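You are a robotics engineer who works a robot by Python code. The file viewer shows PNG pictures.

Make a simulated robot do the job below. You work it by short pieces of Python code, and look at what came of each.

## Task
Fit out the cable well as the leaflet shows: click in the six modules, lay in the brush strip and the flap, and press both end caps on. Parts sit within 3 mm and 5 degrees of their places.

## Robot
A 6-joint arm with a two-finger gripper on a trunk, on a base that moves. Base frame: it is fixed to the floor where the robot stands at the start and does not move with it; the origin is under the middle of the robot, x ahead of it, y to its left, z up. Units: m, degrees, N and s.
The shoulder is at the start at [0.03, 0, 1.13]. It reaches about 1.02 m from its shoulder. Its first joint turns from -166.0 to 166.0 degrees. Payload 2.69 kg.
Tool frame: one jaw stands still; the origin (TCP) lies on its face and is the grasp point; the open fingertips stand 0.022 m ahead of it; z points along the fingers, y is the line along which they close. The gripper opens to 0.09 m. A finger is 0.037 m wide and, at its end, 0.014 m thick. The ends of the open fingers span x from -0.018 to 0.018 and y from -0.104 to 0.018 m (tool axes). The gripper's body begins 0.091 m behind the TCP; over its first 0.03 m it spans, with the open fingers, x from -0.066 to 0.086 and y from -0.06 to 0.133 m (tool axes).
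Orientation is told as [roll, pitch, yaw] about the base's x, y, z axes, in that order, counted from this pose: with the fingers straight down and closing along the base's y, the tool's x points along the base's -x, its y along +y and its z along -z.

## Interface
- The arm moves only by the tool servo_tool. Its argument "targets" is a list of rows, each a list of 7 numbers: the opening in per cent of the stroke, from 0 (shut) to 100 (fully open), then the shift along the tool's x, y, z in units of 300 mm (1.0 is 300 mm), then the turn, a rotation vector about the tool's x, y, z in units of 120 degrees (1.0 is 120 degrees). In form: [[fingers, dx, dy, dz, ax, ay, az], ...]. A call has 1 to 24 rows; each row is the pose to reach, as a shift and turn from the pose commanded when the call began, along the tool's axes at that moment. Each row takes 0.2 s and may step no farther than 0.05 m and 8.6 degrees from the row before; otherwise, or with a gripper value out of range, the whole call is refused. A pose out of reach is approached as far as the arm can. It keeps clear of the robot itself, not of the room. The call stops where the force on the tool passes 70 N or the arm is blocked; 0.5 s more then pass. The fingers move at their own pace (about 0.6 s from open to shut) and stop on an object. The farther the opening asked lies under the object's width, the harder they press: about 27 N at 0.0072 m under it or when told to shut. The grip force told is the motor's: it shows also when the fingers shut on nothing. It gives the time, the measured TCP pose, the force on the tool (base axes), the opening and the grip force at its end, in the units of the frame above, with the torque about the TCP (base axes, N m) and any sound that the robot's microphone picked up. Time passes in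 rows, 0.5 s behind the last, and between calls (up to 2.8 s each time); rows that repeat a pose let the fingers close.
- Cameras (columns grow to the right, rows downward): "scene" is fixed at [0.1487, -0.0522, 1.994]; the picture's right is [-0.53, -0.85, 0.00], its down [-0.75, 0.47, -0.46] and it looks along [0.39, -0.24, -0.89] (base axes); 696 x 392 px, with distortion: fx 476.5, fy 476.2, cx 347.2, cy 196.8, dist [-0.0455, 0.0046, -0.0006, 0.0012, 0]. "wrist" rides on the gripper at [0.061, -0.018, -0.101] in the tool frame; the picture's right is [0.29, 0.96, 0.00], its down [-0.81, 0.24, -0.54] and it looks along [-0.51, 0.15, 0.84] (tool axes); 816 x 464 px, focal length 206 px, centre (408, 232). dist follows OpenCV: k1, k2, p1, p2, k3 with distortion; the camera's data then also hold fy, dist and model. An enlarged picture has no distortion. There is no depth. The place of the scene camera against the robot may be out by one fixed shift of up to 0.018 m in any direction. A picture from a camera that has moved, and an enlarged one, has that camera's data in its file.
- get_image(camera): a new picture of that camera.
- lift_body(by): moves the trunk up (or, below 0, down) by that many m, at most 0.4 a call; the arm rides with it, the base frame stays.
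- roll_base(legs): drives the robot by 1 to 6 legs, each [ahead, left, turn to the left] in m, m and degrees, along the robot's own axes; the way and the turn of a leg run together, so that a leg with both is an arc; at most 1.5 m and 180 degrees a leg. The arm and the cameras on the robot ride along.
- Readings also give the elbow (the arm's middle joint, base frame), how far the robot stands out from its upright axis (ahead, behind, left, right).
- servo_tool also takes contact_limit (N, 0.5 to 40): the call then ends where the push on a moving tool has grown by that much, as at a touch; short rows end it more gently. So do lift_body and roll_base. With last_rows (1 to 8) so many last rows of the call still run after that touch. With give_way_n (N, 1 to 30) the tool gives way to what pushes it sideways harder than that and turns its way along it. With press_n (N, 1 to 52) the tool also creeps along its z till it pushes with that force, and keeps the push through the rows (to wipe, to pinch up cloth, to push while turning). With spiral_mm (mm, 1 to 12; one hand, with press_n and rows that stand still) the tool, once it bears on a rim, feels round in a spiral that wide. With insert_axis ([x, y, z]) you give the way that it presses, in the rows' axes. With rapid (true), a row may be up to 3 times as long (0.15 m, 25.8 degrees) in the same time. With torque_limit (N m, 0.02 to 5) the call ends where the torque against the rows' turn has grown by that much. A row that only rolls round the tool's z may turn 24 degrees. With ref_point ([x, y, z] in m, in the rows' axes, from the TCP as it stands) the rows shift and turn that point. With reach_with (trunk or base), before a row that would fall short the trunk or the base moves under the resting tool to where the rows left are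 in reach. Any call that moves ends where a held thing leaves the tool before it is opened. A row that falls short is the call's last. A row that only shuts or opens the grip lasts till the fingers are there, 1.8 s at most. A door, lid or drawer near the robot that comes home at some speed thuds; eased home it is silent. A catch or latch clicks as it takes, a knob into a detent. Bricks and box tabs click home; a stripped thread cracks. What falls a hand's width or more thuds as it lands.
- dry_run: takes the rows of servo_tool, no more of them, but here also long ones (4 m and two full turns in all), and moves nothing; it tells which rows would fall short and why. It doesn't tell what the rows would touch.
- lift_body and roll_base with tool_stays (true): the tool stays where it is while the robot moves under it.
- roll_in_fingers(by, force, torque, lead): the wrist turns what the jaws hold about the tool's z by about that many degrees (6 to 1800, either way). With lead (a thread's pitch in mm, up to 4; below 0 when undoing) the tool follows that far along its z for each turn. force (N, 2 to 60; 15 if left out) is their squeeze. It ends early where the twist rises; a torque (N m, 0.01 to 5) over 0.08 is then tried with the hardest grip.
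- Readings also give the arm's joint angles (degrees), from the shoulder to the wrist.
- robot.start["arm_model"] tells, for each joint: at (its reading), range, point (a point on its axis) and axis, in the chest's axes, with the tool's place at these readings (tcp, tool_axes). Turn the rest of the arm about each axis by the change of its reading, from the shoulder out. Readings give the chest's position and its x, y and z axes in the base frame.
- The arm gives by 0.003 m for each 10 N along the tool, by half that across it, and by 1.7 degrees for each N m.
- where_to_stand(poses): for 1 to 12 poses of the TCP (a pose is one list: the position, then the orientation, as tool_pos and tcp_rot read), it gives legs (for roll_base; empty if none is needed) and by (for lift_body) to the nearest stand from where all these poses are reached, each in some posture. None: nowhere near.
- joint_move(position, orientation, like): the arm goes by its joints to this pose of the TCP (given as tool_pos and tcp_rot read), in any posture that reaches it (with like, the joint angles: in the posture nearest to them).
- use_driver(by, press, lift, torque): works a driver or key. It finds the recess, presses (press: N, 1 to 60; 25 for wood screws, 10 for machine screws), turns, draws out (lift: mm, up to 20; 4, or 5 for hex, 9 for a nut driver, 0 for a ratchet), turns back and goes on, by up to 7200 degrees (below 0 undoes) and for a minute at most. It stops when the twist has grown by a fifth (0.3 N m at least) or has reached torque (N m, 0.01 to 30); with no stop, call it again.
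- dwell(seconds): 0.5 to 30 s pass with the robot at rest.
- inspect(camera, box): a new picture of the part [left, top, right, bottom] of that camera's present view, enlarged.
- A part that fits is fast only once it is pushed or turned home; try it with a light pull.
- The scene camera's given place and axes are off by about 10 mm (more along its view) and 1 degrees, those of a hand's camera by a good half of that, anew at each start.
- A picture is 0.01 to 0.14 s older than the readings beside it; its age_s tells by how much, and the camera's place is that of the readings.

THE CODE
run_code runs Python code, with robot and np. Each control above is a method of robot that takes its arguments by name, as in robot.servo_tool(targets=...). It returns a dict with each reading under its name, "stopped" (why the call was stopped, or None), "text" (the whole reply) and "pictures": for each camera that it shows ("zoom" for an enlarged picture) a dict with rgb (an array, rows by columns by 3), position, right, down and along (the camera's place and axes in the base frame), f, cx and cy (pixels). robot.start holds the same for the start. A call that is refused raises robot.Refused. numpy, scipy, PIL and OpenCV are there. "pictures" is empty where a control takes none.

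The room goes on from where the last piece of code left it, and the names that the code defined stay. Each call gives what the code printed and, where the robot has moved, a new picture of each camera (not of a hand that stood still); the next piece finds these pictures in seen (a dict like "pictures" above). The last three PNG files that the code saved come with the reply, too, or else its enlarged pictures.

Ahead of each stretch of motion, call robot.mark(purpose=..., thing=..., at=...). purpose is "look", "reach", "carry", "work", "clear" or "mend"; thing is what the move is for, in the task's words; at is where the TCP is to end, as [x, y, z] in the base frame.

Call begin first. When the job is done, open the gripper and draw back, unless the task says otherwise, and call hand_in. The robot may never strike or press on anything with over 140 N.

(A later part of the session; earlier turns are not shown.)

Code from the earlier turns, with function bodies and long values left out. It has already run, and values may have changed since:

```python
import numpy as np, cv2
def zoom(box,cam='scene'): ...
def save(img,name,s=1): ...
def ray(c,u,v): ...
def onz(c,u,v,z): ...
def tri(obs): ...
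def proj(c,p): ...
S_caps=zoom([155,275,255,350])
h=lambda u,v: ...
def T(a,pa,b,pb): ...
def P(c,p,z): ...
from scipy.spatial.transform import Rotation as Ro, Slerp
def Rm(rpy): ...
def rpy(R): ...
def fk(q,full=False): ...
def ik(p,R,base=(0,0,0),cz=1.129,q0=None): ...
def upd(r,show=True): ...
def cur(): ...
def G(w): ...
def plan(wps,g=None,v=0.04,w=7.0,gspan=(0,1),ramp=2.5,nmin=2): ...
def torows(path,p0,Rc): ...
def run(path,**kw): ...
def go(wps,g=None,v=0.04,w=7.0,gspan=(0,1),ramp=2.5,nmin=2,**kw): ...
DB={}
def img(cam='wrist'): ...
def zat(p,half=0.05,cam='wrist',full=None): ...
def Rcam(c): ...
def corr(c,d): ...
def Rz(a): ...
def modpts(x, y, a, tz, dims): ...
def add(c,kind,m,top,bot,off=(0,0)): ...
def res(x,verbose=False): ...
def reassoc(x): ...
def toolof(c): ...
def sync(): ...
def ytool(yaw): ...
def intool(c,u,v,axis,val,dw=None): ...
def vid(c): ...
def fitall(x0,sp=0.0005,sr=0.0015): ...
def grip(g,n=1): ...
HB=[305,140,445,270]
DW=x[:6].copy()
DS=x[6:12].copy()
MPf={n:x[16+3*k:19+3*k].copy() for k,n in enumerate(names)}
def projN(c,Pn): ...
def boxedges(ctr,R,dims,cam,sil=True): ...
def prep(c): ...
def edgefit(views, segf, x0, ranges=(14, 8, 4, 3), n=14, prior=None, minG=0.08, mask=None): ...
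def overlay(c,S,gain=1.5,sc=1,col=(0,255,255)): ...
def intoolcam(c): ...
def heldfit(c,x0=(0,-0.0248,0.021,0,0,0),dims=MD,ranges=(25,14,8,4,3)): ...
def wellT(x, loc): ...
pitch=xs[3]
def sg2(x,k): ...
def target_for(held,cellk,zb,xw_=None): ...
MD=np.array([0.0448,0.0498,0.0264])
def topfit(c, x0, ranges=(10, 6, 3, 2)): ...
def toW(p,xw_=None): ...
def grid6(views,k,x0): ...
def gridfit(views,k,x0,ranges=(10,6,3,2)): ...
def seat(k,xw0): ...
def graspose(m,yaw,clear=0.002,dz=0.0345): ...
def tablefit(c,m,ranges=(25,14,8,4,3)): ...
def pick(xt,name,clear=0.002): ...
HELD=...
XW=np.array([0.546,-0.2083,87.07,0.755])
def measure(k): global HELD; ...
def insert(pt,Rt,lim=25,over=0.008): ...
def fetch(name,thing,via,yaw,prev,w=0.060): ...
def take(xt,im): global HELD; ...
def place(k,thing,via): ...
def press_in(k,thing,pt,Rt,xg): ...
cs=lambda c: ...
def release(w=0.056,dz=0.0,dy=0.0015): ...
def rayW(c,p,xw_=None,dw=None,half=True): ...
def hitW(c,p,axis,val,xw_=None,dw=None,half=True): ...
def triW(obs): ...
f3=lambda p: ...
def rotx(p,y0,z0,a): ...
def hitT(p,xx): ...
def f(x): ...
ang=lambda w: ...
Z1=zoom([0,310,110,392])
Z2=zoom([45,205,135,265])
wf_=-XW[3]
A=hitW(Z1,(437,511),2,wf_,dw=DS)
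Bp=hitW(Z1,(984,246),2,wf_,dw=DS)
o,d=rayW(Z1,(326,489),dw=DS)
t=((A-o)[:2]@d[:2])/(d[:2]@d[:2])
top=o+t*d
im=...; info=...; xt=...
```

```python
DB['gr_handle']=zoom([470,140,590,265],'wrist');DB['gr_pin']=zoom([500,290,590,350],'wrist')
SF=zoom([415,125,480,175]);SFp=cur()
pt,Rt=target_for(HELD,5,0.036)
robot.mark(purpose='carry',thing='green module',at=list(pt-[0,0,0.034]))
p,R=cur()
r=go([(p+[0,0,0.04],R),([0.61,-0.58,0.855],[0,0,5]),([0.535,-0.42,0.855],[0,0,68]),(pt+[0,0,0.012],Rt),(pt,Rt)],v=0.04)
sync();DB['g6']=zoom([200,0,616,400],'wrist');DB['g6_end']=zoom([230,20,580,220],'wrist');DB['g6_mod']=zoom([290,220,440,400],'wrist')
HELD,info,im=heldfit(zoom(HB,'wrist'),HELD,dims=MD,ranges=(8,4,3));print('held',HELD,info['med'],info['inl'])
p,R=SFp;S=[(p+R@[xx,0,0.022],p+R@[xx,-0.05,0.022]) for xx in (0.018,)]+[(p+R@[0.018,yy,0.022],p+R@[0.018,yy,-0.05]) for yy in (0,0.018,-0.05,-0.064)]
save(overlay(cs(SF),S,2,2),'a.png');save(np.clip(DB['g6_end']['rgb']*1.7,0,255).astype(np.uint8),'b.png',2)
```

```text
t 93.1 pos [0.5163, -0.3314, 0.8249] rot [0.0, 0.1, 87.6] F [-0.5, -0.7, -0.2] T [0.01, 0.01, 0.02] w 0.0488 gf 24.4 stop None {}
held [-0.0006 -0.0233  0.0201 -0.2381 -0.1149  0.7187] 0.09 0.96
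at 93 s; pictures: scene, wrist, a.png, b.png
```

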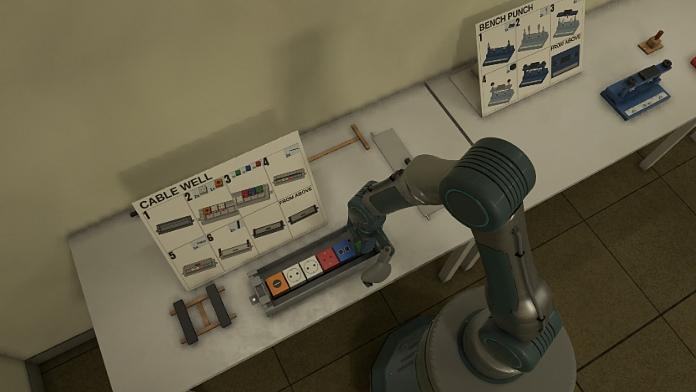

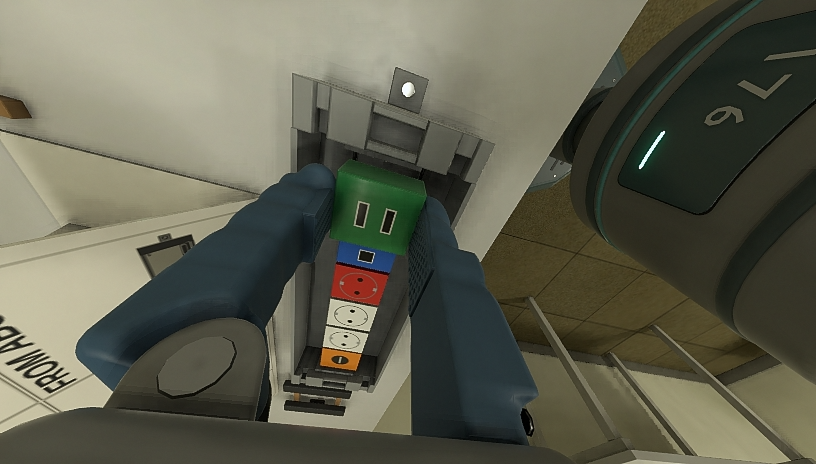

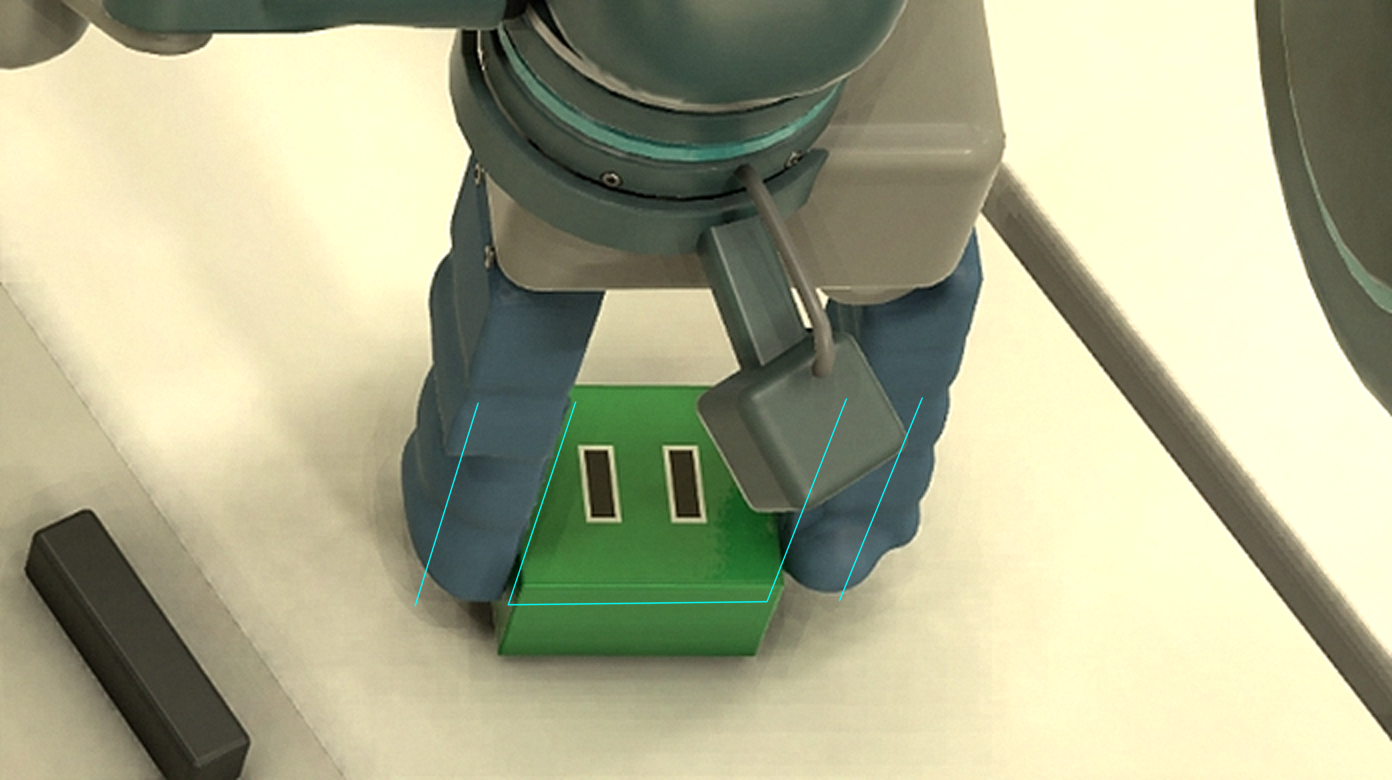

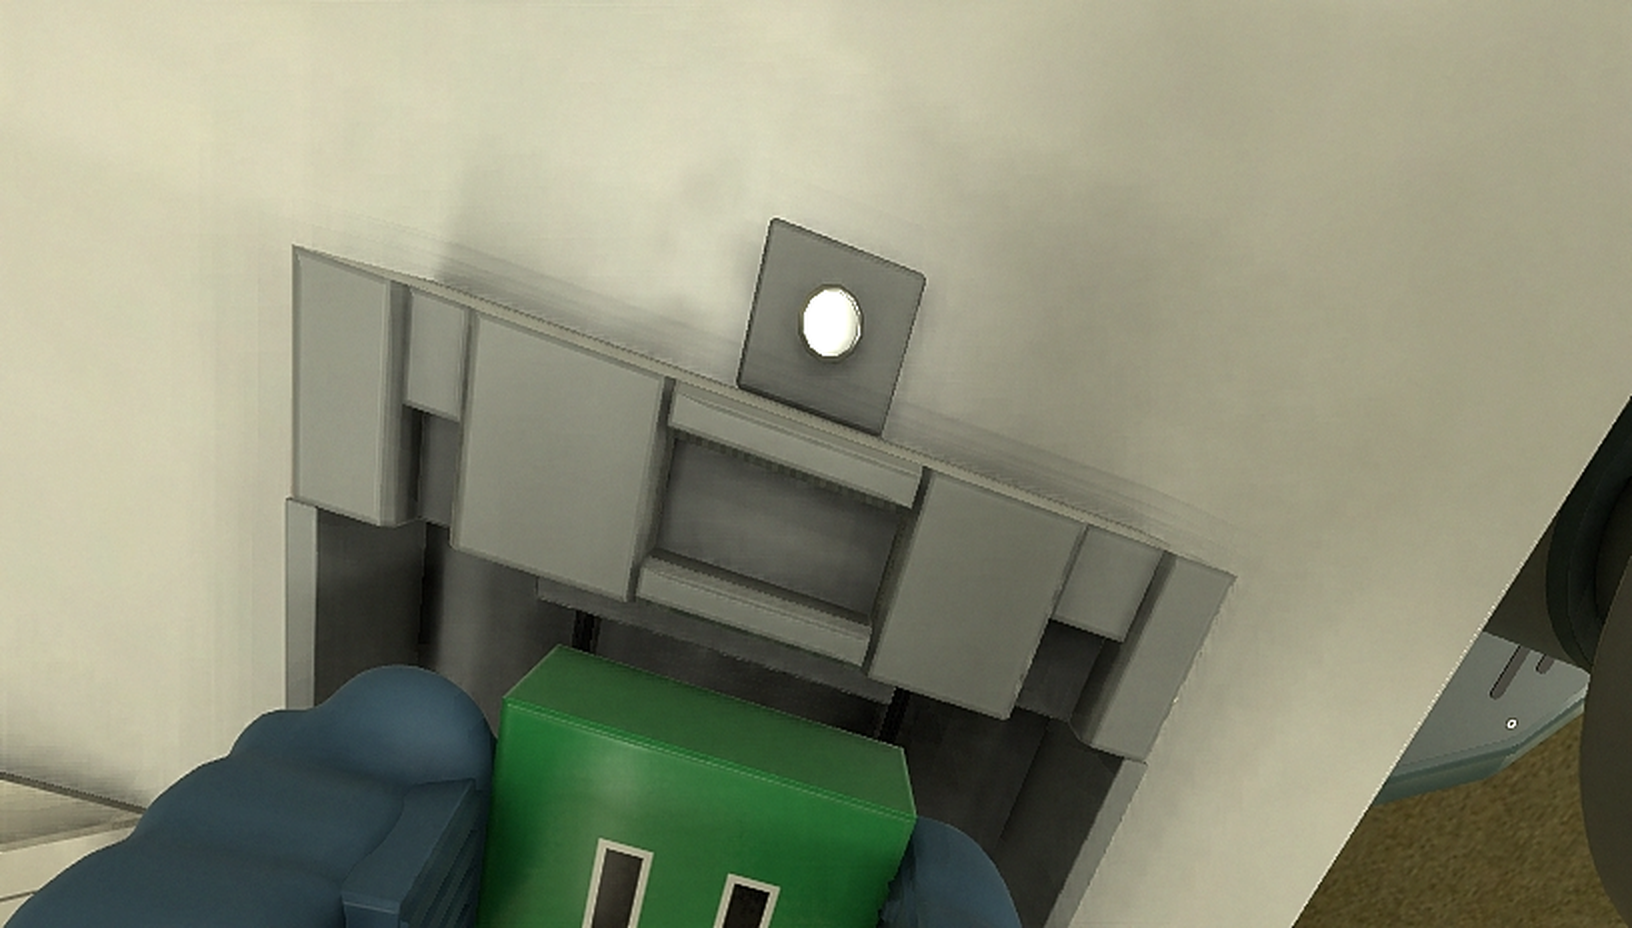

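```python
MT=MD[2]+0.0023
def modsegs(cells,cross=+1):
    E=[];a,b=MD[0]/2,MD[1]/2
    for i in cells:
        u0=(2.5-i)*pitch-0.0004
        E+=[[[u0-a,b-.0002,MT],[u0+a,b-.0002,MT]],[[u0-a,-b-.0002,MT],[u0+a,-b-.0002,MT]],[[u0+cross*a,-b,MT],[u0+cross*a,b,MT]]]
    return E
def polymask(poly):
    poly=np.array(poly,np.float32)
    def m(c,uv):
        q=np.c_[408+205.7*(uv[:,0]-c['cx'])/c['f'],232+205.7*(uv[:,1]-c['cy'])/c['f']]
        return np.array([cv2.pointPolygonTest(poly,(float(a),float(b)),True)<-2 for a,b in q])
    return m
MM=polymask([(77,350),(215,208),(300,163),(335,163),(349,156),(427,178),(447,205),(485,262),(540,395),(530,464),(412,464),(409,258),(331,241),(300,265),(265,330),(270,464),(0,464)])
def wellfit(views,E,x0,ranges=(10,6,3,2),mask=None,prior=(.005,.005,2,.003)):
    E=np.array(E);sg=lambda x,j:wellT(x,E)
    xx,info=edgefit(views,sg,x0,ranges=ranges,prior=list(prior),mask=mask);return xx,info,sg
cw=[corr(DB['g6_mod'],DW)]
xg,info,sg=wellfit(cw,modsegs([4,3,2,1]),XW,mask=MM);print(xg,info['med'],info['inl'],info['n'])
save(overlay(cw[0],sg(xg,0),1.5),'a.png')
c=DB['g6_end']
for n,p in [('out back',(293,245)),('out front',(1237,577)),('in back',(293,498)),('in front',(1146,762)),('A in front',(1006,718)),('A in back',(872,678)),('C in front',(627,600)),('C in back',(456,545)),('D in front',(381,524)),('B in back',(1088,742)),('A out back',(932,470)),('C out front',(664,378)),('pin stop',(404,404)),('pin stop',(459,421)),('stop',(1056,620)),('stop',(1124,641)),('sock',(672,428)),('sock',(912,508)),('sock',(648,565)),('sock',(870,637))]:print(n,hitW(c,p,2,0.0425,xg))
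pt,Rt=target_for(HELD,5,0.0022,xg);print('delta',pt-cur()[0],rpy(Rt)-rpy(cur()[1]))
```

```text
[ 0.5462 -0.2075 86.9023  0.7541] 0.23 1.0 156
out back [-0.1812  0.0571  0.0425]
out front [-0.1814 -0.0571  0.0425]
in back [-0.1558  0.0569  0.0425]
in front [-0.1562 -0.0572  0.0425]
A in front [-0.1562 -0.0361  0.0425]
A in back [-0.156  -0.0169  0.0425]
C in front [-0.1561  0.0161  0.0425]
C in back [-0.1563  0.0376  0.0425]
D in front [-0.156   0.0466  0.0425]
B in back [-0.1564 -0.0482  0.0425]
A out back [-0.1813 -0.016   0.0425]
C out front [-0.181   0.0165  0.0425]
pin stop [-0.1697  0.0447  0.0425]
pin stop [-0.1699  0.0385  0.0425]
stop [-0.1699 -0.0373  0.0425]
stop [-0.1701 -0.0469  0.0425]
sock [-0.1764  0.0146  0.0425]
sock [-0.1767 -0.0151  0.0425]
sock [-0.161   0.0144  0.0425]
sock [-0.1609 -0.015   0.0425]
delta [ 0.0001  0.0013 -0.0346] [-0.1087  0.048  -0.0464]
at 93 s; pictures: a.png
```

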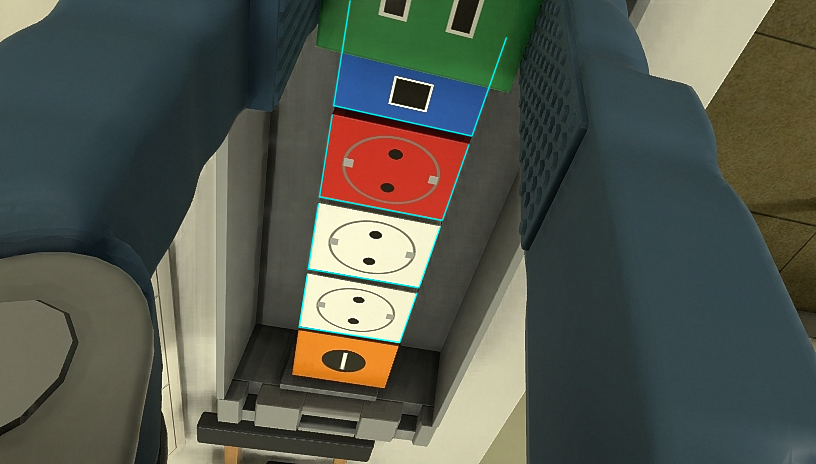

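```python
pt=pt+[0,-0.0005,0]
robot.mark(purpose='work',thing='green module',at=list(pt))
r=insert(pt,Rt);sync()
DB['g7_mod']=zoom([290,220,440,400],'wrist');cw=[corr(DB['g7_mod'],DW)]
xg,info,sg=wellfit(cw,modsegs([4,3,2,1]),XW,mask=MM);print(xg,info['med'],info['inl'],info['n'])
xt,i2,im=topfit(zoom(HB,'wrist'),np.r_[wellT(xg,[-2.5*pitch,0,MT]),xg[2]]);print('off',toW(xt[:3],xg)-[-2.5*pitch,0,MD[2]],xt[3]-xg[2],i2['inl'])
DB['g7_end']=zoom([200,0,600,200],'wrist');DB['g7_xg']=xg
save(im,'a.png')
```

```text
t 96.0 pos [0.5165, -0.3302, 0.7902] rot [-0.3, 0.1, 87.6] F [-1.5, 0.9, 1.3] T [-0.08, 0.0, -0.1] w 0.0488 gf 24.8 stop stopped in row 10: the force on the tool changed by as much as was asked; the commanded pose now lies on the row's line, as far along as the tool got {'heard': 'snap'}
[ 0.5454 -0.2079 87.0715  0.7568] 0.17 1.0 172
off [-0.0001 -0.      0.0022] 0.05853112942992311 1.0
at 96 s; pictures: scene, wrist, a.png
```

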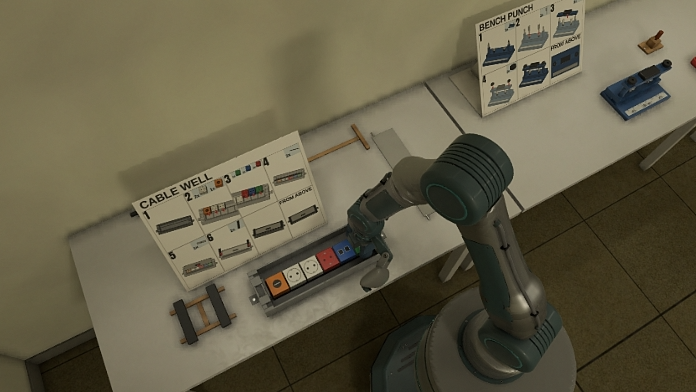

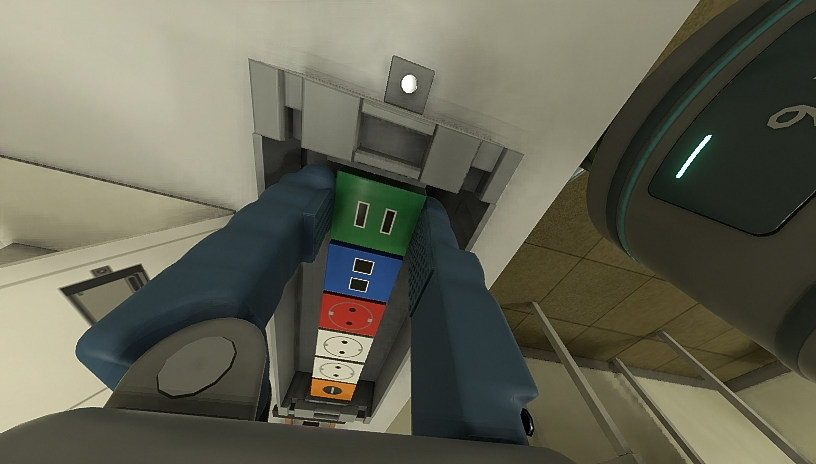

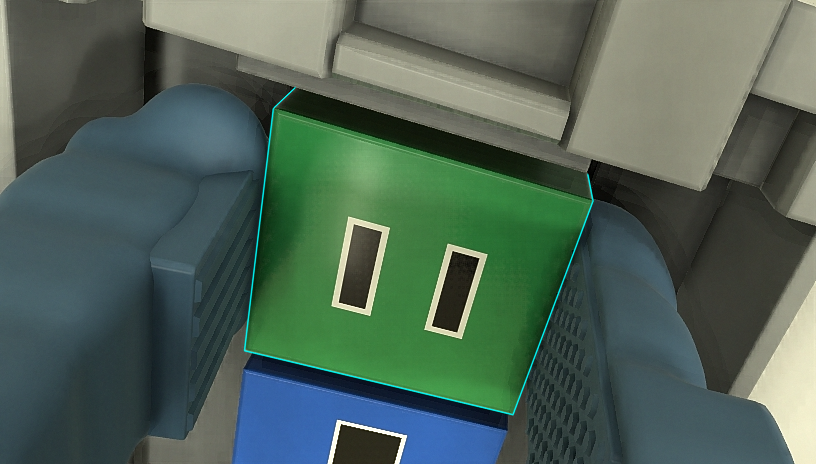

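```python
WY=XW[2]
def Wp(u,v,w): return wellT(XW,[u,v,w])
LEAF=np.array([Wp(u,0.103+0.148*t+dv,-0.002+0.268*t) for u in np.linspace(-0.078,0.341,43) for t in np.linspace(0,1,31) for dv in (0.003,)])
def segdist(a,b,Pn):
    t=np.clip((Pn-a)@(b-a)/((b-a)@(b-a)),0,1);return np.linalg.norm(Pn-(a+t[:,None]*(b-a)),axis=1).min()
def armclear(p,R,base,cz):
    q,e=ik(p,R,base,cz);a,b,pts=fk(q,True);Rb=Rz(base[2]);W=[Rb@x_+[base[0],base[1],cz] for x_ in pts]
    return q,e,segdist(W[3],W[5],LEAF),W
pg=Wp(0.365,0.343,0.021);Rg=Rm([0,0,WY]);pu=Wp(0.39,0.33,0.335);pp=Wp(-0.125,-0.025,0.062);Rp=Rm([0,0,WY-180])
leg=Wp(0.55,-0.065,0)[:2]
for bx in (0.20,0.24):
  for by in (0.15,0.25,0.32):
    for cz in (1.15,1.25,1.32):
        b=(bx,by,0);q,e,d,W=armclear(pg,Rg,b,cz);q2,e2,d2,_=armclear(pu,Rg,b,cz);q3,e3,d3,_=armclear(pp,Rp,b,cz)
        print(b,cz,'grasp',q[[0,1,3,5,6]],e,'clear %.3f'%d,'up',q2[3],e2,'place',q3[[0,3,5,6]],e3,'leg %.2f'%np.linalg.norm(leg-[bx,by]))
```

```text
(0.2, 0.15, 0) 1.15 grasp [  1.1  68.8  68.1  43.1 -88.3] 0.0 clear 0.058 up 68.7 0.0 place [59.5 98.4 28.7 33.3] 0.0 leg 0.37
(0.2, 0.15, 0) 1.25 grasp [  1.1  80.9  59.2  39.9 -88.3] 0.0 clear 0.061 up 74.2 0.0 place [59.5 93.  22.1 33.2] 0.0 leg 0.37
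(0.2, 0.15, 0) 1.32 grasp [  1.1  91.   48.7  40.3 -88.3] 0.0 clear 0.061 up 75.5 0.0 place [59.5 86.8 19.3 33.2] 0.0 leg 0.37
(0.2, 0.25, 0) 1.15 grasp [  9.5  70.1  65.2  44.8 -96.7] 0.0 clear 0.059 up 67.0 0.0 place [64.  77.8 41.  28.8] 0.0 leg 0.32
(0.2, 0.25, 0) 1.25 grasp [  9.5  82.2  55.9  41.9 -96.7] 0.0 clear 0.063 up 72.6 0.0 place [64.  71.7 35.9 28.8] 0.0 leg 0.32
(0.2, 0.25, 0) 1.32 grasp [  9.5  92.7  44.5  42.8 -96.7] 0.0 clear 0.062 up 73.9 0.0 place [64.  64.5 34.2 28.8] 0.0 leg 0.32
(0.2, 0.32, 0) 1.15 grasp [  15.1   72.2   60.2   47.6 -102.3] 0.0 clear 0.061 up 63.0 0.0 place [66.5 58.3 52.  26.4] 0.0 leg 0.31
(0.2, 0.32, 0) 1.25 grasp [  15.1   84.7   50.    45.3 -102.3] 0.0 clear 0.062 up 68.9 0.0 place [66.5 50.3 48.5 26.4] 0.0 leg 0.31
(0.2, 0.32, 0) 1.32 grasp [  15.1   96.1   36.5   47.4 -102.3] 0.0 clear 0.061 up 70.2 0.0 place [66.5 39.2 49.2 26.4] 0.0 leg 0.31
(0.24, 0.15, 0) 1.15 grasp [  1.2  64.2  79.2  36.6 -88.4] 0.0 clear 0.065 up 79.6 0.0 place [ 63.2 102.4  26.3  29.6] 0.0 leg 0.33
(0.24, 0.15, 0) 1.25 grasp [  1.2  76.2  71.4  32.4 -88.4] 0.0 clear 0.069 up 84.7 0.0 place [63.2 96.9 19.4 29.6] 0.0 leg 0.33
(0.24, 0.15, 0) 1.32 grasp [  1.2  85.6  62.8  31.6 -88.4] 0.0 clear 0.070 up 85.8 0.0 place [63.2 90.9 16.4 29.5] 0.0 leg 0.33
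(0.24, 0.25, 0) 1.15 grasp [ 10.1  65.3  76.6  38.1 -97.3] 0.0 clear 0.066 up 78.1 0.0 place [67.3 82.1 38.6 25.6] 0.0 leg 0.29
(0.24, 0.25, 0) 1.25 grasp [ 10.1  77.3  68.6  34.1 -97.3] 0.0 clear 0.070 up 83.2 0.0 place [67.3 76.2 33.1 25.6] 0.0 leg 0.29
(0.24, 0.25, 0) 1.32 grasp [ 10.1  86.8  59.7  33.6 -97.3] 0.0 clear 0.070 up 84.3 0.0 place [67.3 69.3 31.1 25.6] 0.0 leg 0.29
(0.24, 0.32, 0) 1.15 grasp [  16.1   67.1   72.2   40.7 -103.3] 0.0 clear 0.067 up 74.5 0.0 place [69.5 63.5 49.1 23.4] 0.0 leg 0.27
(0.24, 0.32, 0) 1.25 grasp [  16.    79.1   63.9   37.1 -103.3] 0.0 clear 0.070 up 79.7 0.0 place [69.5 56.2 45.1 23.4] 0.0 leg 0.27
(0.24, 0.32, 0) 1.32 grasp [  16.    88.9   54.2   37.  -103.2] 0.0 clear 0.070 up 80.9 0.0 place [69.5 46.8 44.8 23.4] 0.0 leg 0.27
at 96 s; pictures: none, as the robot has not moved
```

```python
p,R=cur()
robot.mark(purpose='clear',thing='green module',at=list(p+[0,0,0.05]))
release(0.056,dz=0.001)
p,R=cur();r=go([(p+[0,0,0.05],R)],v=0.025,ramp=1.5)
robot.mark(purpose='reach',thing='brush strip',at=list(pg))
r=upd(robot.lift_body(by=0.24))
r=upd(robot.roll_base(legs=[[0.147,0.586,0]]));print(r['text'])
```

```text
t 96.7 pos [0.5149, -0.331, 0.7935] rot [-0.3, 0.1, 87.5] F [-1.1, 0.0, 1.0] T [-0.03, -0.03, 0.04] w 0.0561 gf 0.1 stop None {}
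t 98.0 pos [0.5153, -0.3309, 0.8436] rot [-0.2, 0.1, 87.6] F [-0.8, -0.8, 0.2] T [-0.03, -0.01, -0.01] w 0.0561 gf 0.1 stop None {}
t 101.4 pos [0.5165, -0.3301, 1.0835] rot [-0.2, 0.2, 87.6] F [0.2, 0.6, 0.2] T [-0.01, 0.01, -0.01] w 0.0561 gf 0.0 stop None {}
t 104.9 pos [0.6668, 0.2492, 1.0849] rot [-0.3, 0.1, 87.4] F [-0.4, -0.5, -0.8] T [0.02, 0.02, 0.02] w 0.0561 gf 0.0 stop None {}
time_s: 104.9
tool_pos: [0.6668, 0.2492, 1.0849]
tcp_rot: [-0.3, 0.1, 87.4]
wrist_force: [-0.4, -0.5, -0.8]
torque: [0.02, 0.02, 0.02]
grip_width: 0.0561
gripper_force: 0.0
joint angles: [-17.5, 20.4, 0.0, 131.6, -0.5, 27.7, -70.0]
elbow: [0.4601, 0.1906, 1.6373]
trunk travel left (down, up): [-0.339, 0.201]
robot x, y, heading: [0.2593, 0.1345, -0.7]
stands out: [0.48, 0.27, 0.27, 0.27]
chest position: [0.2622, 0.1351, 1.2704]
chest axes: [[1.0, -0.0087, -0.0021], [0.0087, 1.0, -0.0002], [0.0021, 0.0002, 1.0]]
at 105 s; pictures: scene, wrist
```

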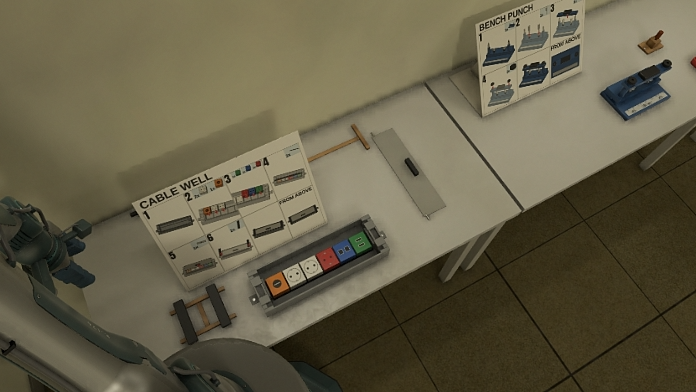

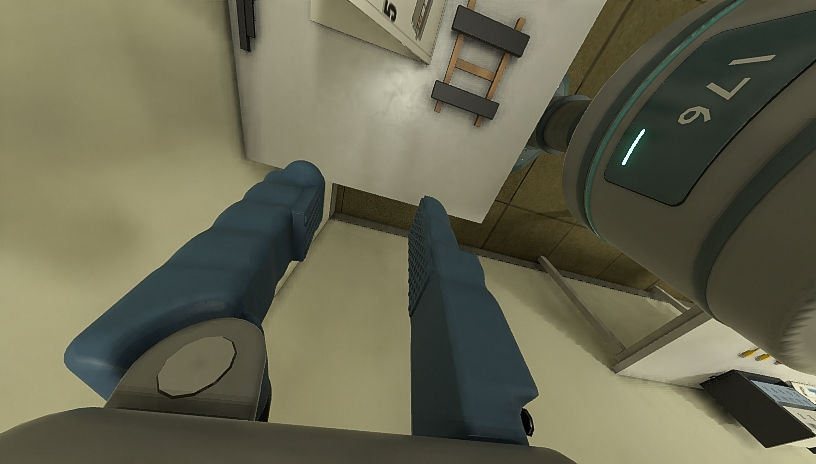

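```python
sync();DB['s1_a']=zoom([205,0,345,80],'wrist');DB['s1_caps']=zoom([410,0,560,135],'wrist');DB['s1_c']=zoom([215,120,315,190],'wrist')
S_well2=zoom([240,205,400,320]);S_flap=zoom([360,120,460,228])
save(np.vstack([np.clip(DB['s1_a']['rgb']*1.7,0,255).astype(np.uint8),np.clip(DB['s1_caps']['rgb']*1.5,0,255).astype(np.uint8)]),'a.png',1.5)
```

```text
at 105 s; pictures: a.png
```

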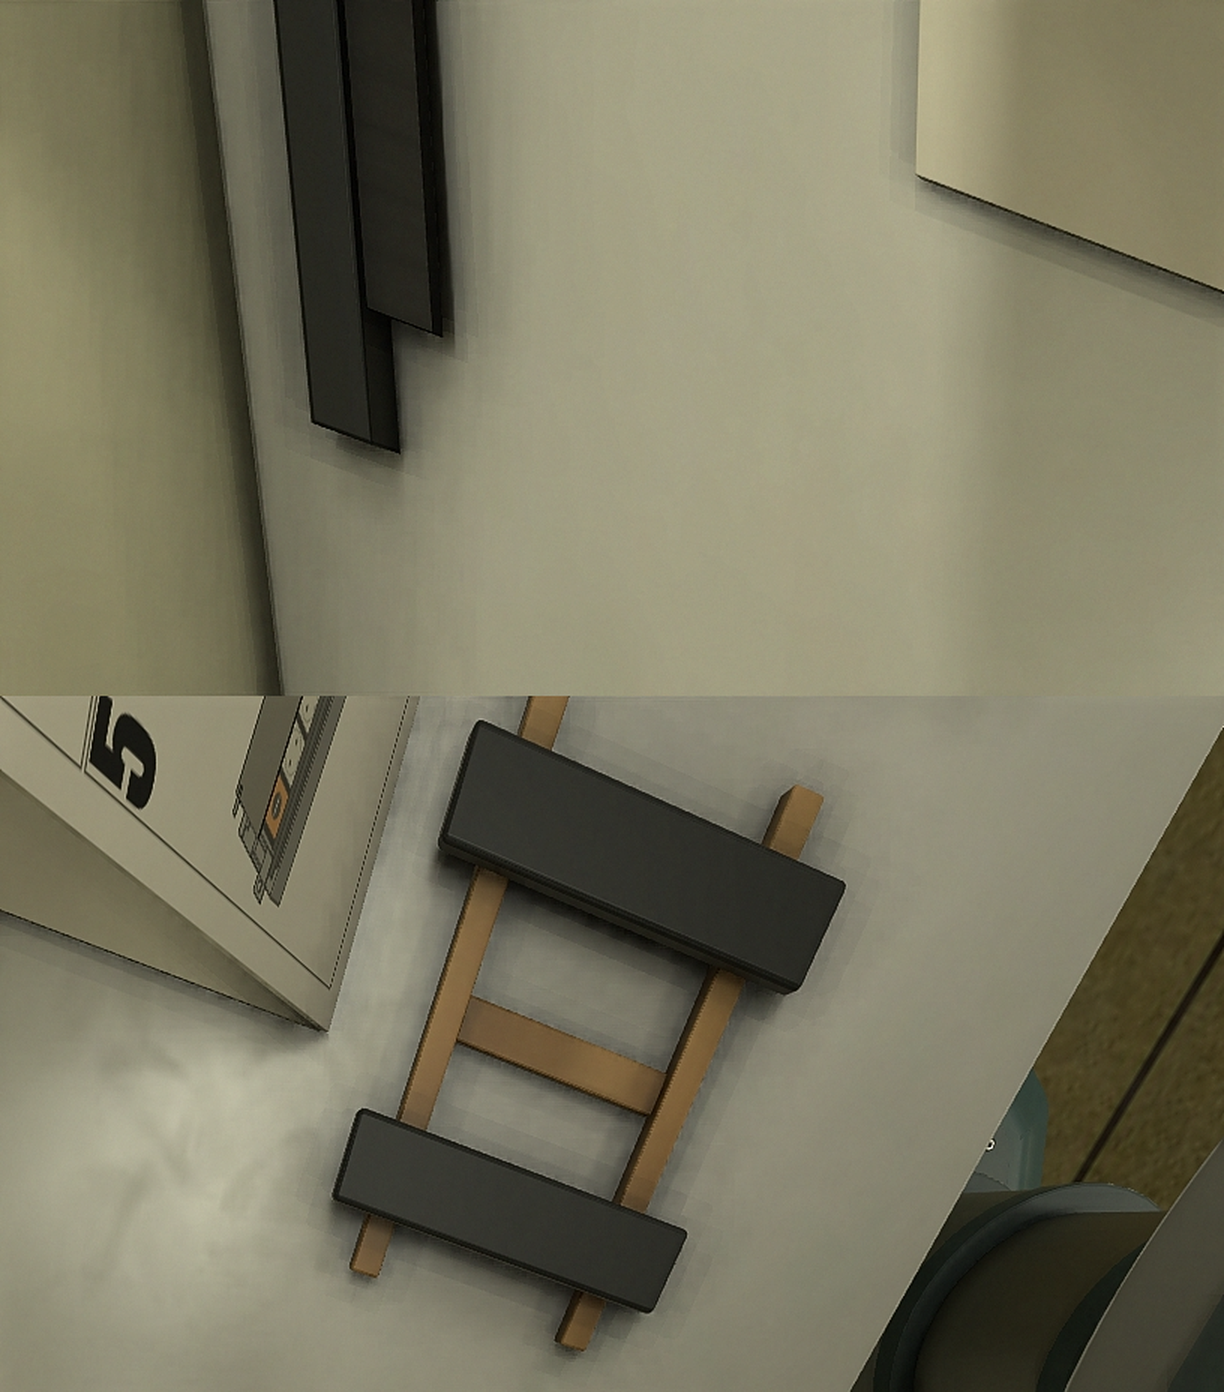

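```python
g15=lambda p,oy=0:((p[0]+.5)/1.5-.5,(p[1]+.5)/1.5-.5-oy)
c=DB['s1_a'];TW=-0.0033
for n,p,w in [('spine top back',(311,422),TW+.01),('spine top front',(371,443),TW+.01),('spine bot front',(400,453),TW),('spine back far',(274,0),TW+.01),('brush',(433,333),TW+.008),('brush root',(367,309),TW+.008),('table edge',(203,0),TW),('table edge',(281,694),TW),('dark band',(183,0),TW),('foot',(917,175),TW+.003)]:
    print(n,hitW(c,g15(p),2,w,half=False))
c=DB['s1_caps']
print('leaflet BL',hitW(c,g15((328,1030),464),2,TW,half=False))
for n,p,ps in [('capR',(481,721),(800,88)),('capR',(846,884),(970,490)),('capR',(797,985),(875,537)),('capR',(441,836),(706,132)),('capL',(358,1109),(465,252)),('capL',(687,1230),(625,665)),('capL',(654,1310),(527,712)),('capL',(333,1193),(367,297))]:
    p3,e=tri([(corr(c,DW),*g15(p,464)),(cs(S_caps),*h(*ps))]);print(n,toW(p3),e,hitW(c,g15(p,464),2,0.016,half=False),hitW(S_caps,ps,2,0.016,dw=DS))
```

```text
spine top back [0.4082 0.3879 0.0067]
spine top front [0.4082 0.3779 0.0067]
spine bot front [ 0.4083  0.3791 -0.0033]
spine back far [0.3534 0.3871 0.0067]
brush [0.3892 0.367  0.0047]
brush root [0.3892 0.3779 0.0047]
table edge [ 0.3556  0.4048 -0.0033]
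table edge [ 0.4536  0.405  -0.0033]
dark band [ 0.3566  0.408  -0.0033]
foot [ 0.3434  0.2881 -0.0003]
leaflet BL [ 0.3406  0.0975 -0.0033]
capR [0.2685 0.0821 0.0178] [0.0017, 0.0017] [0.2693 0.0809 0.016 ] [0.2675 0.0841 0.016 ]
capR [ 0.2684 -0.0331  0.0167] [0.0012, 0.0012] [ 0.2692 -0.034   0.016 ] [ 0.2675 -0.0322  0.016 ]
capR [ 0.2928 -0.0324  0.0171] [0.0005, 0.0005] [ 0.2929 -0.0331  0.016 ] [ 0.2925 -0.0318  0.016 ]
capR [0.2933 0.0831 0.0181] [0.0009, 0.0009] [0.2935 0.0823 0.016 ] [0.2929 0.0846 0.016 ]
capL [0.3583 0.0832 0.0169] [0.0009, 0.0009] [0.359  0.0827 0.016 ] [0.3577 0.0841 0.016 ]
capL [ 0.3577 -0.0325  0.0179] [0.0006, 0.0006] [ 0.358  -0.0335  0.016 ] [ 0.3575 -0.0317  0.016 ]
capL [ 0.3818 -0.0326  0.0208] [0.0005, 0.0005] [ 0.382  -0.0346  0.016 ] [ 0.3823 -0.031   0.016 ]
capL [0.3823 0.083  0.0206] [0.0, 0.0] [0.3821 0.0826 0.016 ] [0.3833 0.0848 0.016 ]
at 105 s; pictures: none, as the robot has not moved
```

```python
BASE=(0.2593,0.1345,-0.7);CZ=1.27
ph=Wp(0.385,0.318,0.07)
for p_ in [Wp(0.41,0.27,0.29),Wp(0.392,0.314,0.19),ph]:
    q,e,d,W=armclear(p_,Rg,BASE,CZ);print(q,e,round(d,3))
r=go([(Wp(0.41,0.27,0.29),Rg),(Wp(0.392,0.314,0.19),Rg),(ph,Rg)],g=G(0.052),v=0.035)
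F=sync();DB['s2_full']=F;DB['s2']=zoom([200,0,500,300],'wrist')
save(np.clip(DB['s2']['rgb']*2,0,255).astype(np.uint8),'a.png',2);print(toW(cur()[0]),rpy(cur()[1]))
```

```text
[ -6.   39.9   0.  102.7   0.2  37.4 -81.9] 0.0 0.271
[ -3.7  54.4   0.   92.4   0.2  33.2 -84.3] 0.0 0.18
[ -3.   68.7   0.   84.8   0.3  26.4 -85. ] 0.0 0.089
t 108.7 pos [0.8844, 0.1593, 0.8266] rot [-0.1, 0.2, 86.9] F [0.3, -0.1, 0.1] T [0.01, 0.0, 0.02] w 0.0525 gf 0.0 stop None {}
[0.3855 0.3195 0.0711] [-0.151   0.178  87.0778]
at 109 s; pictures: scene, wrist, a.png
```

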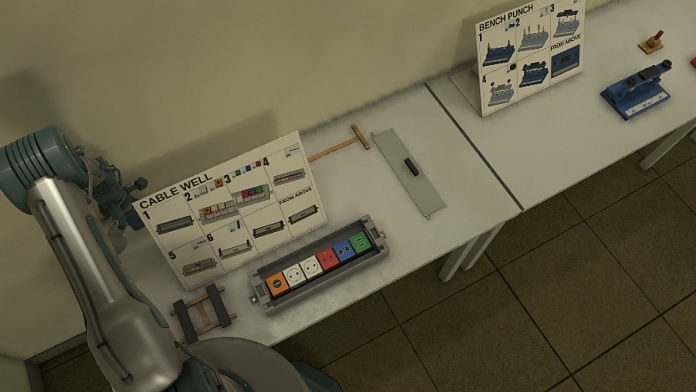

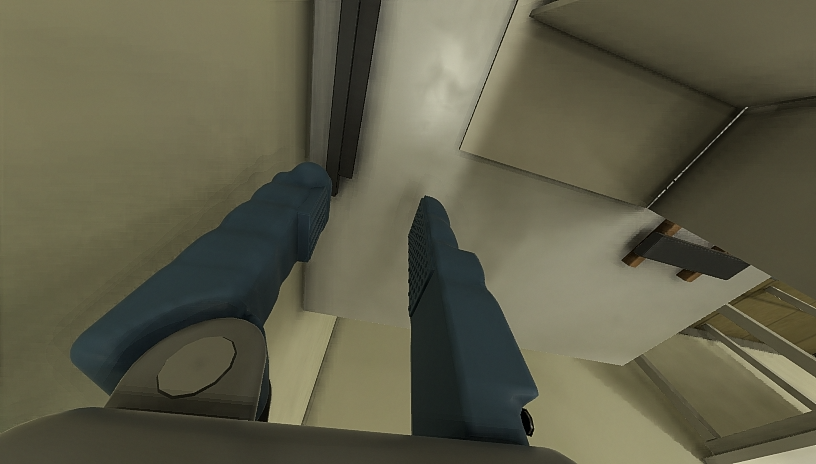

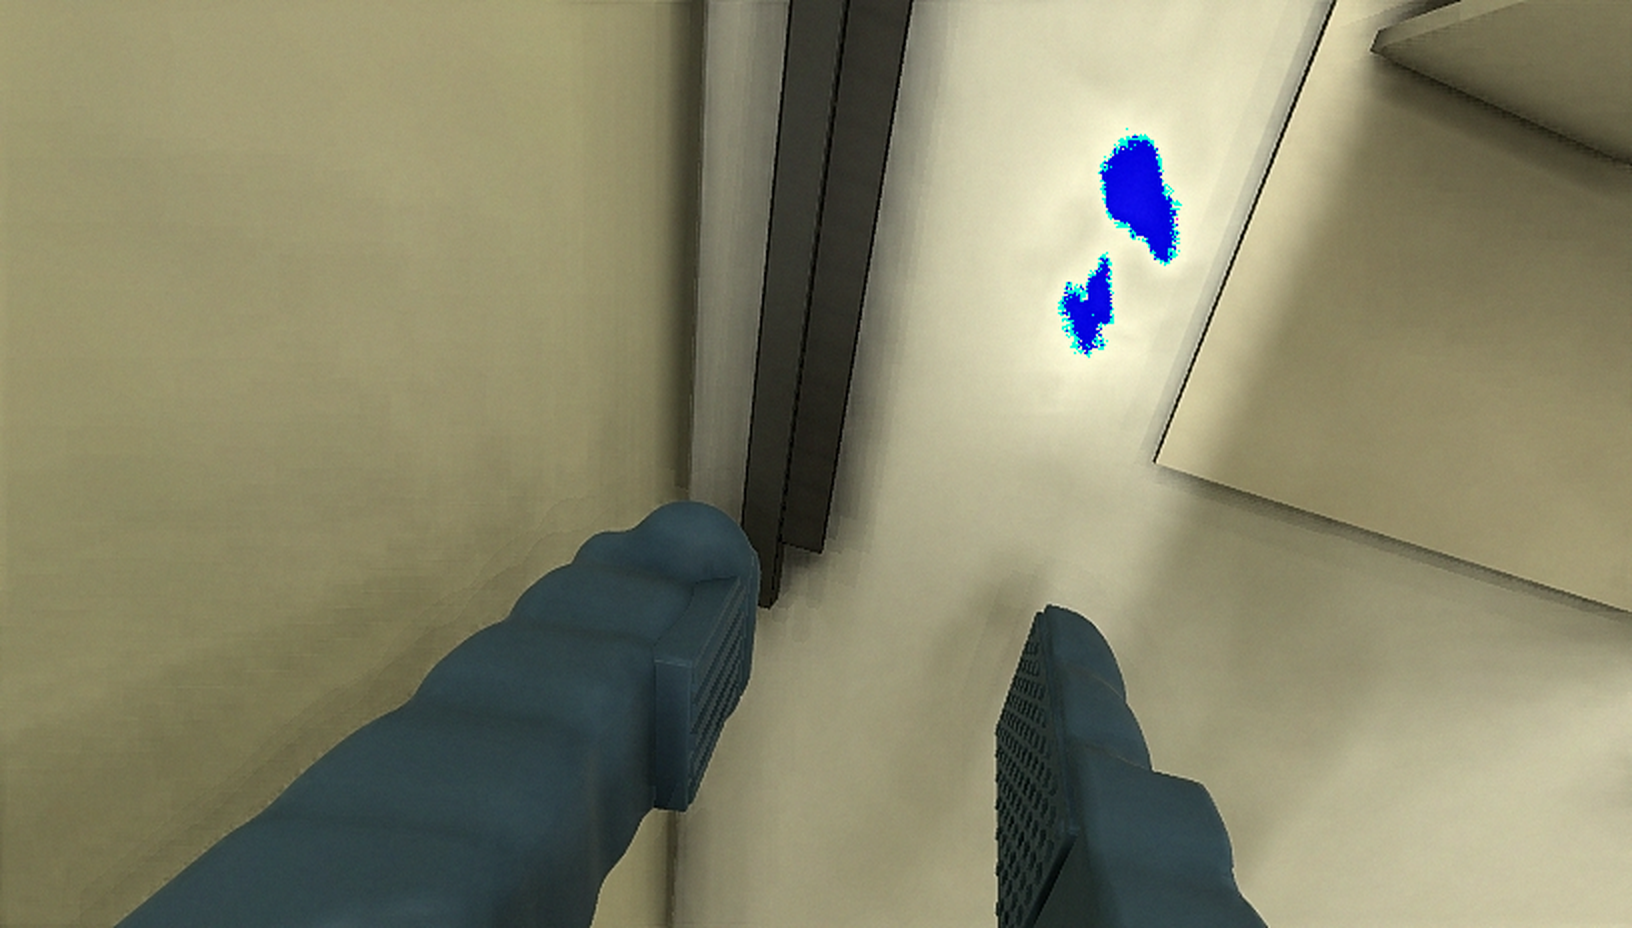

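```python
def br(c,g=2.0): return np.clip(c['rgb'].astype(float)*g,0,255).astype(np.uint8)
c=DB['s2']
def lines_fit(c,segs,x0,prior,ranges=(6,3,2),mask=None,n=20):
    cc=corr(c,DW);xx,info=edgefit([cc],lambda x,k:wellT(XW,np.array(segs(x))),x0,ranges=ranges,prior=prior,mask=mask,n=n);return xx,info
for n,p,w in [('spine back',(790,0),TW+.01),('spine back',(743,505),TW+.01),('spine front',(845,0),TW+.01),('spine front',(779,540),TW+.01),('spine end',(772,606),TW+.01),('brush',(912,0),TW+.007),('brush',(823,552),TW+.008),('edge',(705,0),TW),('edge',(691,490),TW),('edge',(674,920),TW),('foot',(1155,462),TW+.003),('gusset',(1372,50),TW+.003)]:
    print(n,hitW(c,p,2,w))
print('cam',rayW(c,(0,0))[0])
DB['s2_c']=zoom([285,295,385,435],'wrist');DB['s2_e']=zoom([300,130,390,210],'wrist')
save(np.hstack([br(DB['s2_c'],1.7),br(DB['s2_e'],2.5)]),'a.png')
# table height here from the two views of the leaflet's foot corner and the brush corner
for n,pa,pb in [('foot',(917,175),(1155,462)),('brush',(433,333),(823,552))]:
    p3,e=tri([(corr(DB['s1_a'],DW),*g15(pa)),(corr(c,DW),*h(*pb))]);print(n,toW(p3),e)
```

```text
spine back [0.2877 0.3896 0.0067]
spine back [0.3808 0.3908 0.0067]
spine front [0.2849 0.3801 0.0067]
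spine front [0.3873 0.381  0.0067]
spine end [0.4064 0.3809 0.0067]
brush [0.2807 0.369  0.0037]
brush [0.388  0.3698 0.0047]
edge [ 0.2901  0.4082 -0.0033]
edge [ 0.3841  0.4074 -0.0033]
edge [ 0.56    0.4078 -0.0033]
foot [ 0.3426  0.2922 -0.0003]
gusset [ 0.2612  0.2825 -0.0003]
cam [0.3246 0.3403 0.1732]
foot [ 0.3429  0.2905 -0.0061] [0.0003, 0.0003]
brush [ 0.3894  0.3703 -0.0001] [0.0005, 0.0005]
at 109 s; pictures: a.png
```

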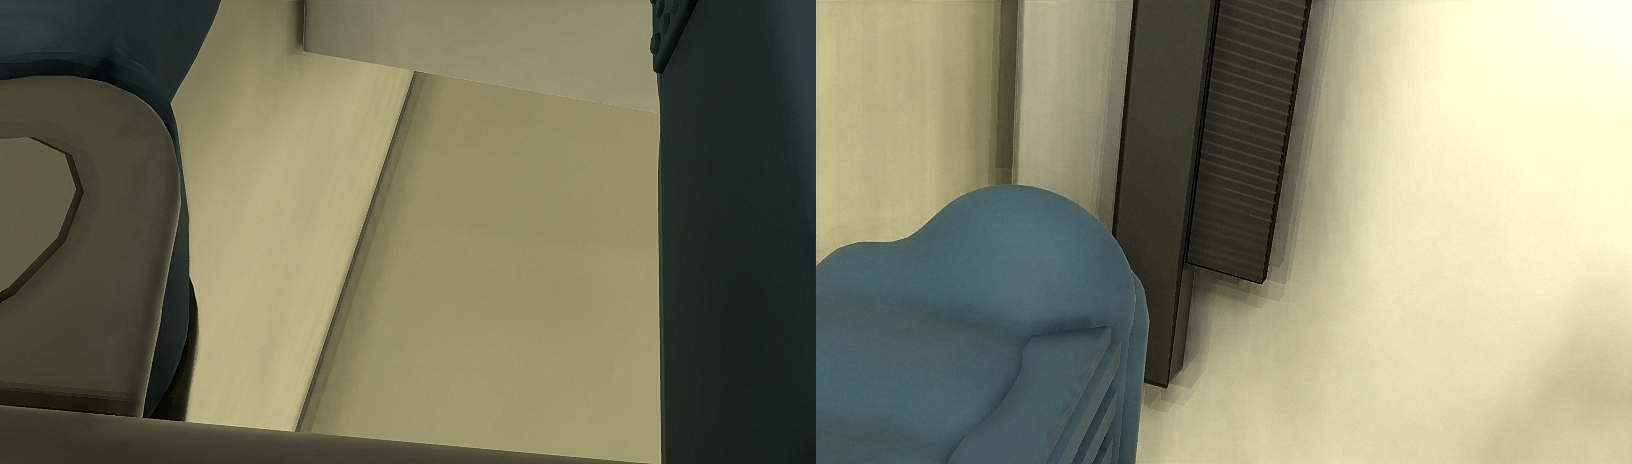

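```python
c=DB['s2_c']
for p in [(413,73),(296,431)]: print(hitW(c,p,0,1.119,half=False))
print('table corner',hitW(c,(303,50),2,TW,half=False),hitW(c,(303,50),2,TW-.004,half=False))
c=DB['s2']
for dz in (0,-0.004): print(dz,hitW(c,(743,505),2,TW+.01+dz),hitW(c,(779,540),2,TW+.01+dz),hitW(c,(823,552),2,TW+.008+dz),hitW(c,(691,490),2,TW+dz))
# edge of the table in the far wrist view, against the corner
print(hitW(DB['s1_a'],g15((281,694)),2,TW,half=False))
F1=DB['s1_c'];save(br(F1,1.6),'a.png')
```

```text
[ 1.119   0.4126 -0.358 ]
[ 1.119   0.4108 -0.024 ]
table corner [ 0.586   0.408  -0.0033] [ 0.5919  0.4095 -0.0073]
0 [0.3808 0.3908 0.0067] [0.3873 0.381  0.0067] [0.388  0.3698 0.0047] [ 0.3841  0.4074 -0.0033]
-0.004 [0.3822 0.392  0.0027] [0.3888 0.382  0.0027] [0.3895 0.3705 0.0007] [ 0.3855  0.409  -0.0073]
[ 0.4536  0.405  -0.0033]
at 109 s; pictures: a.png
```

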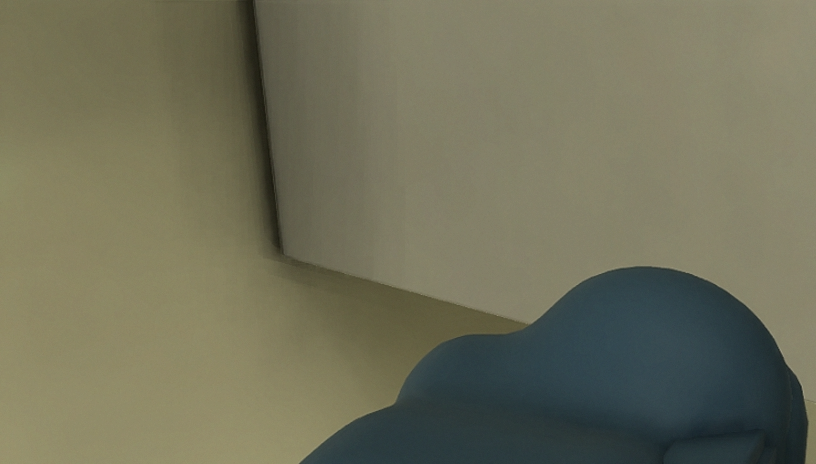

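```python
def Rtilt(yaw,th): return Rm([0,0,yaw])@Ro.from_euler('x',th,degrees=True).as_matrix()
Rg=Rtilt(WY+0.3,-2.5)
print('z axis in v',toW(Wp(0,0,0)+Rg[:,2]))
if toW(Wp(0,0,0)+Rg[:,2])[1]>0: Rg=Rtilt(WY+0.3,2.5)
print('z axis in v',toW(Wp(0,0,0)+Rg[:,2]))
p1=Wp(0.366,0.3205,0.032);print(armclear(Wp(0.366,0.328,0.018),Rg,BASE,CZ)[:3])
r=go([(Wp(0.371,0.318,0.048),Rg),(p1,Rg)],g=G(0.066),v=0.012,w=2,ramp=1.5,contact_limit=5)
F=sync();DB['s3']=zoom([200,0,500,300],'wrist');save(br(DB['s3']),'a.png',2);print(toW(cur()[0]),rpy(cur()[1]))
```

```text
z axis in v [-0.0002 -0.0436 -0.999 ]
z axis in v [-0.0002 -0.0436 -0.999 ]
(array([ -1.1,  76.9,   0. ,  75.3,   0.5,  30.2, -87.4]), 0.0, np.float64(0.06912114640004488))
t 111.0 pos [0.884, 0.1402, 0.7875] rot [2.8, 0.0, 87.1] F [0.4, 0.5, 0.2] T [0.0, 0.01, 0.0] w 0.0652 gf 0.0 stop None {}
[0.366  0.3204 0.0311] [ 2.8851  0.0138 87.1399]
at 111 s; pictures: scene, wrist, a.png
```

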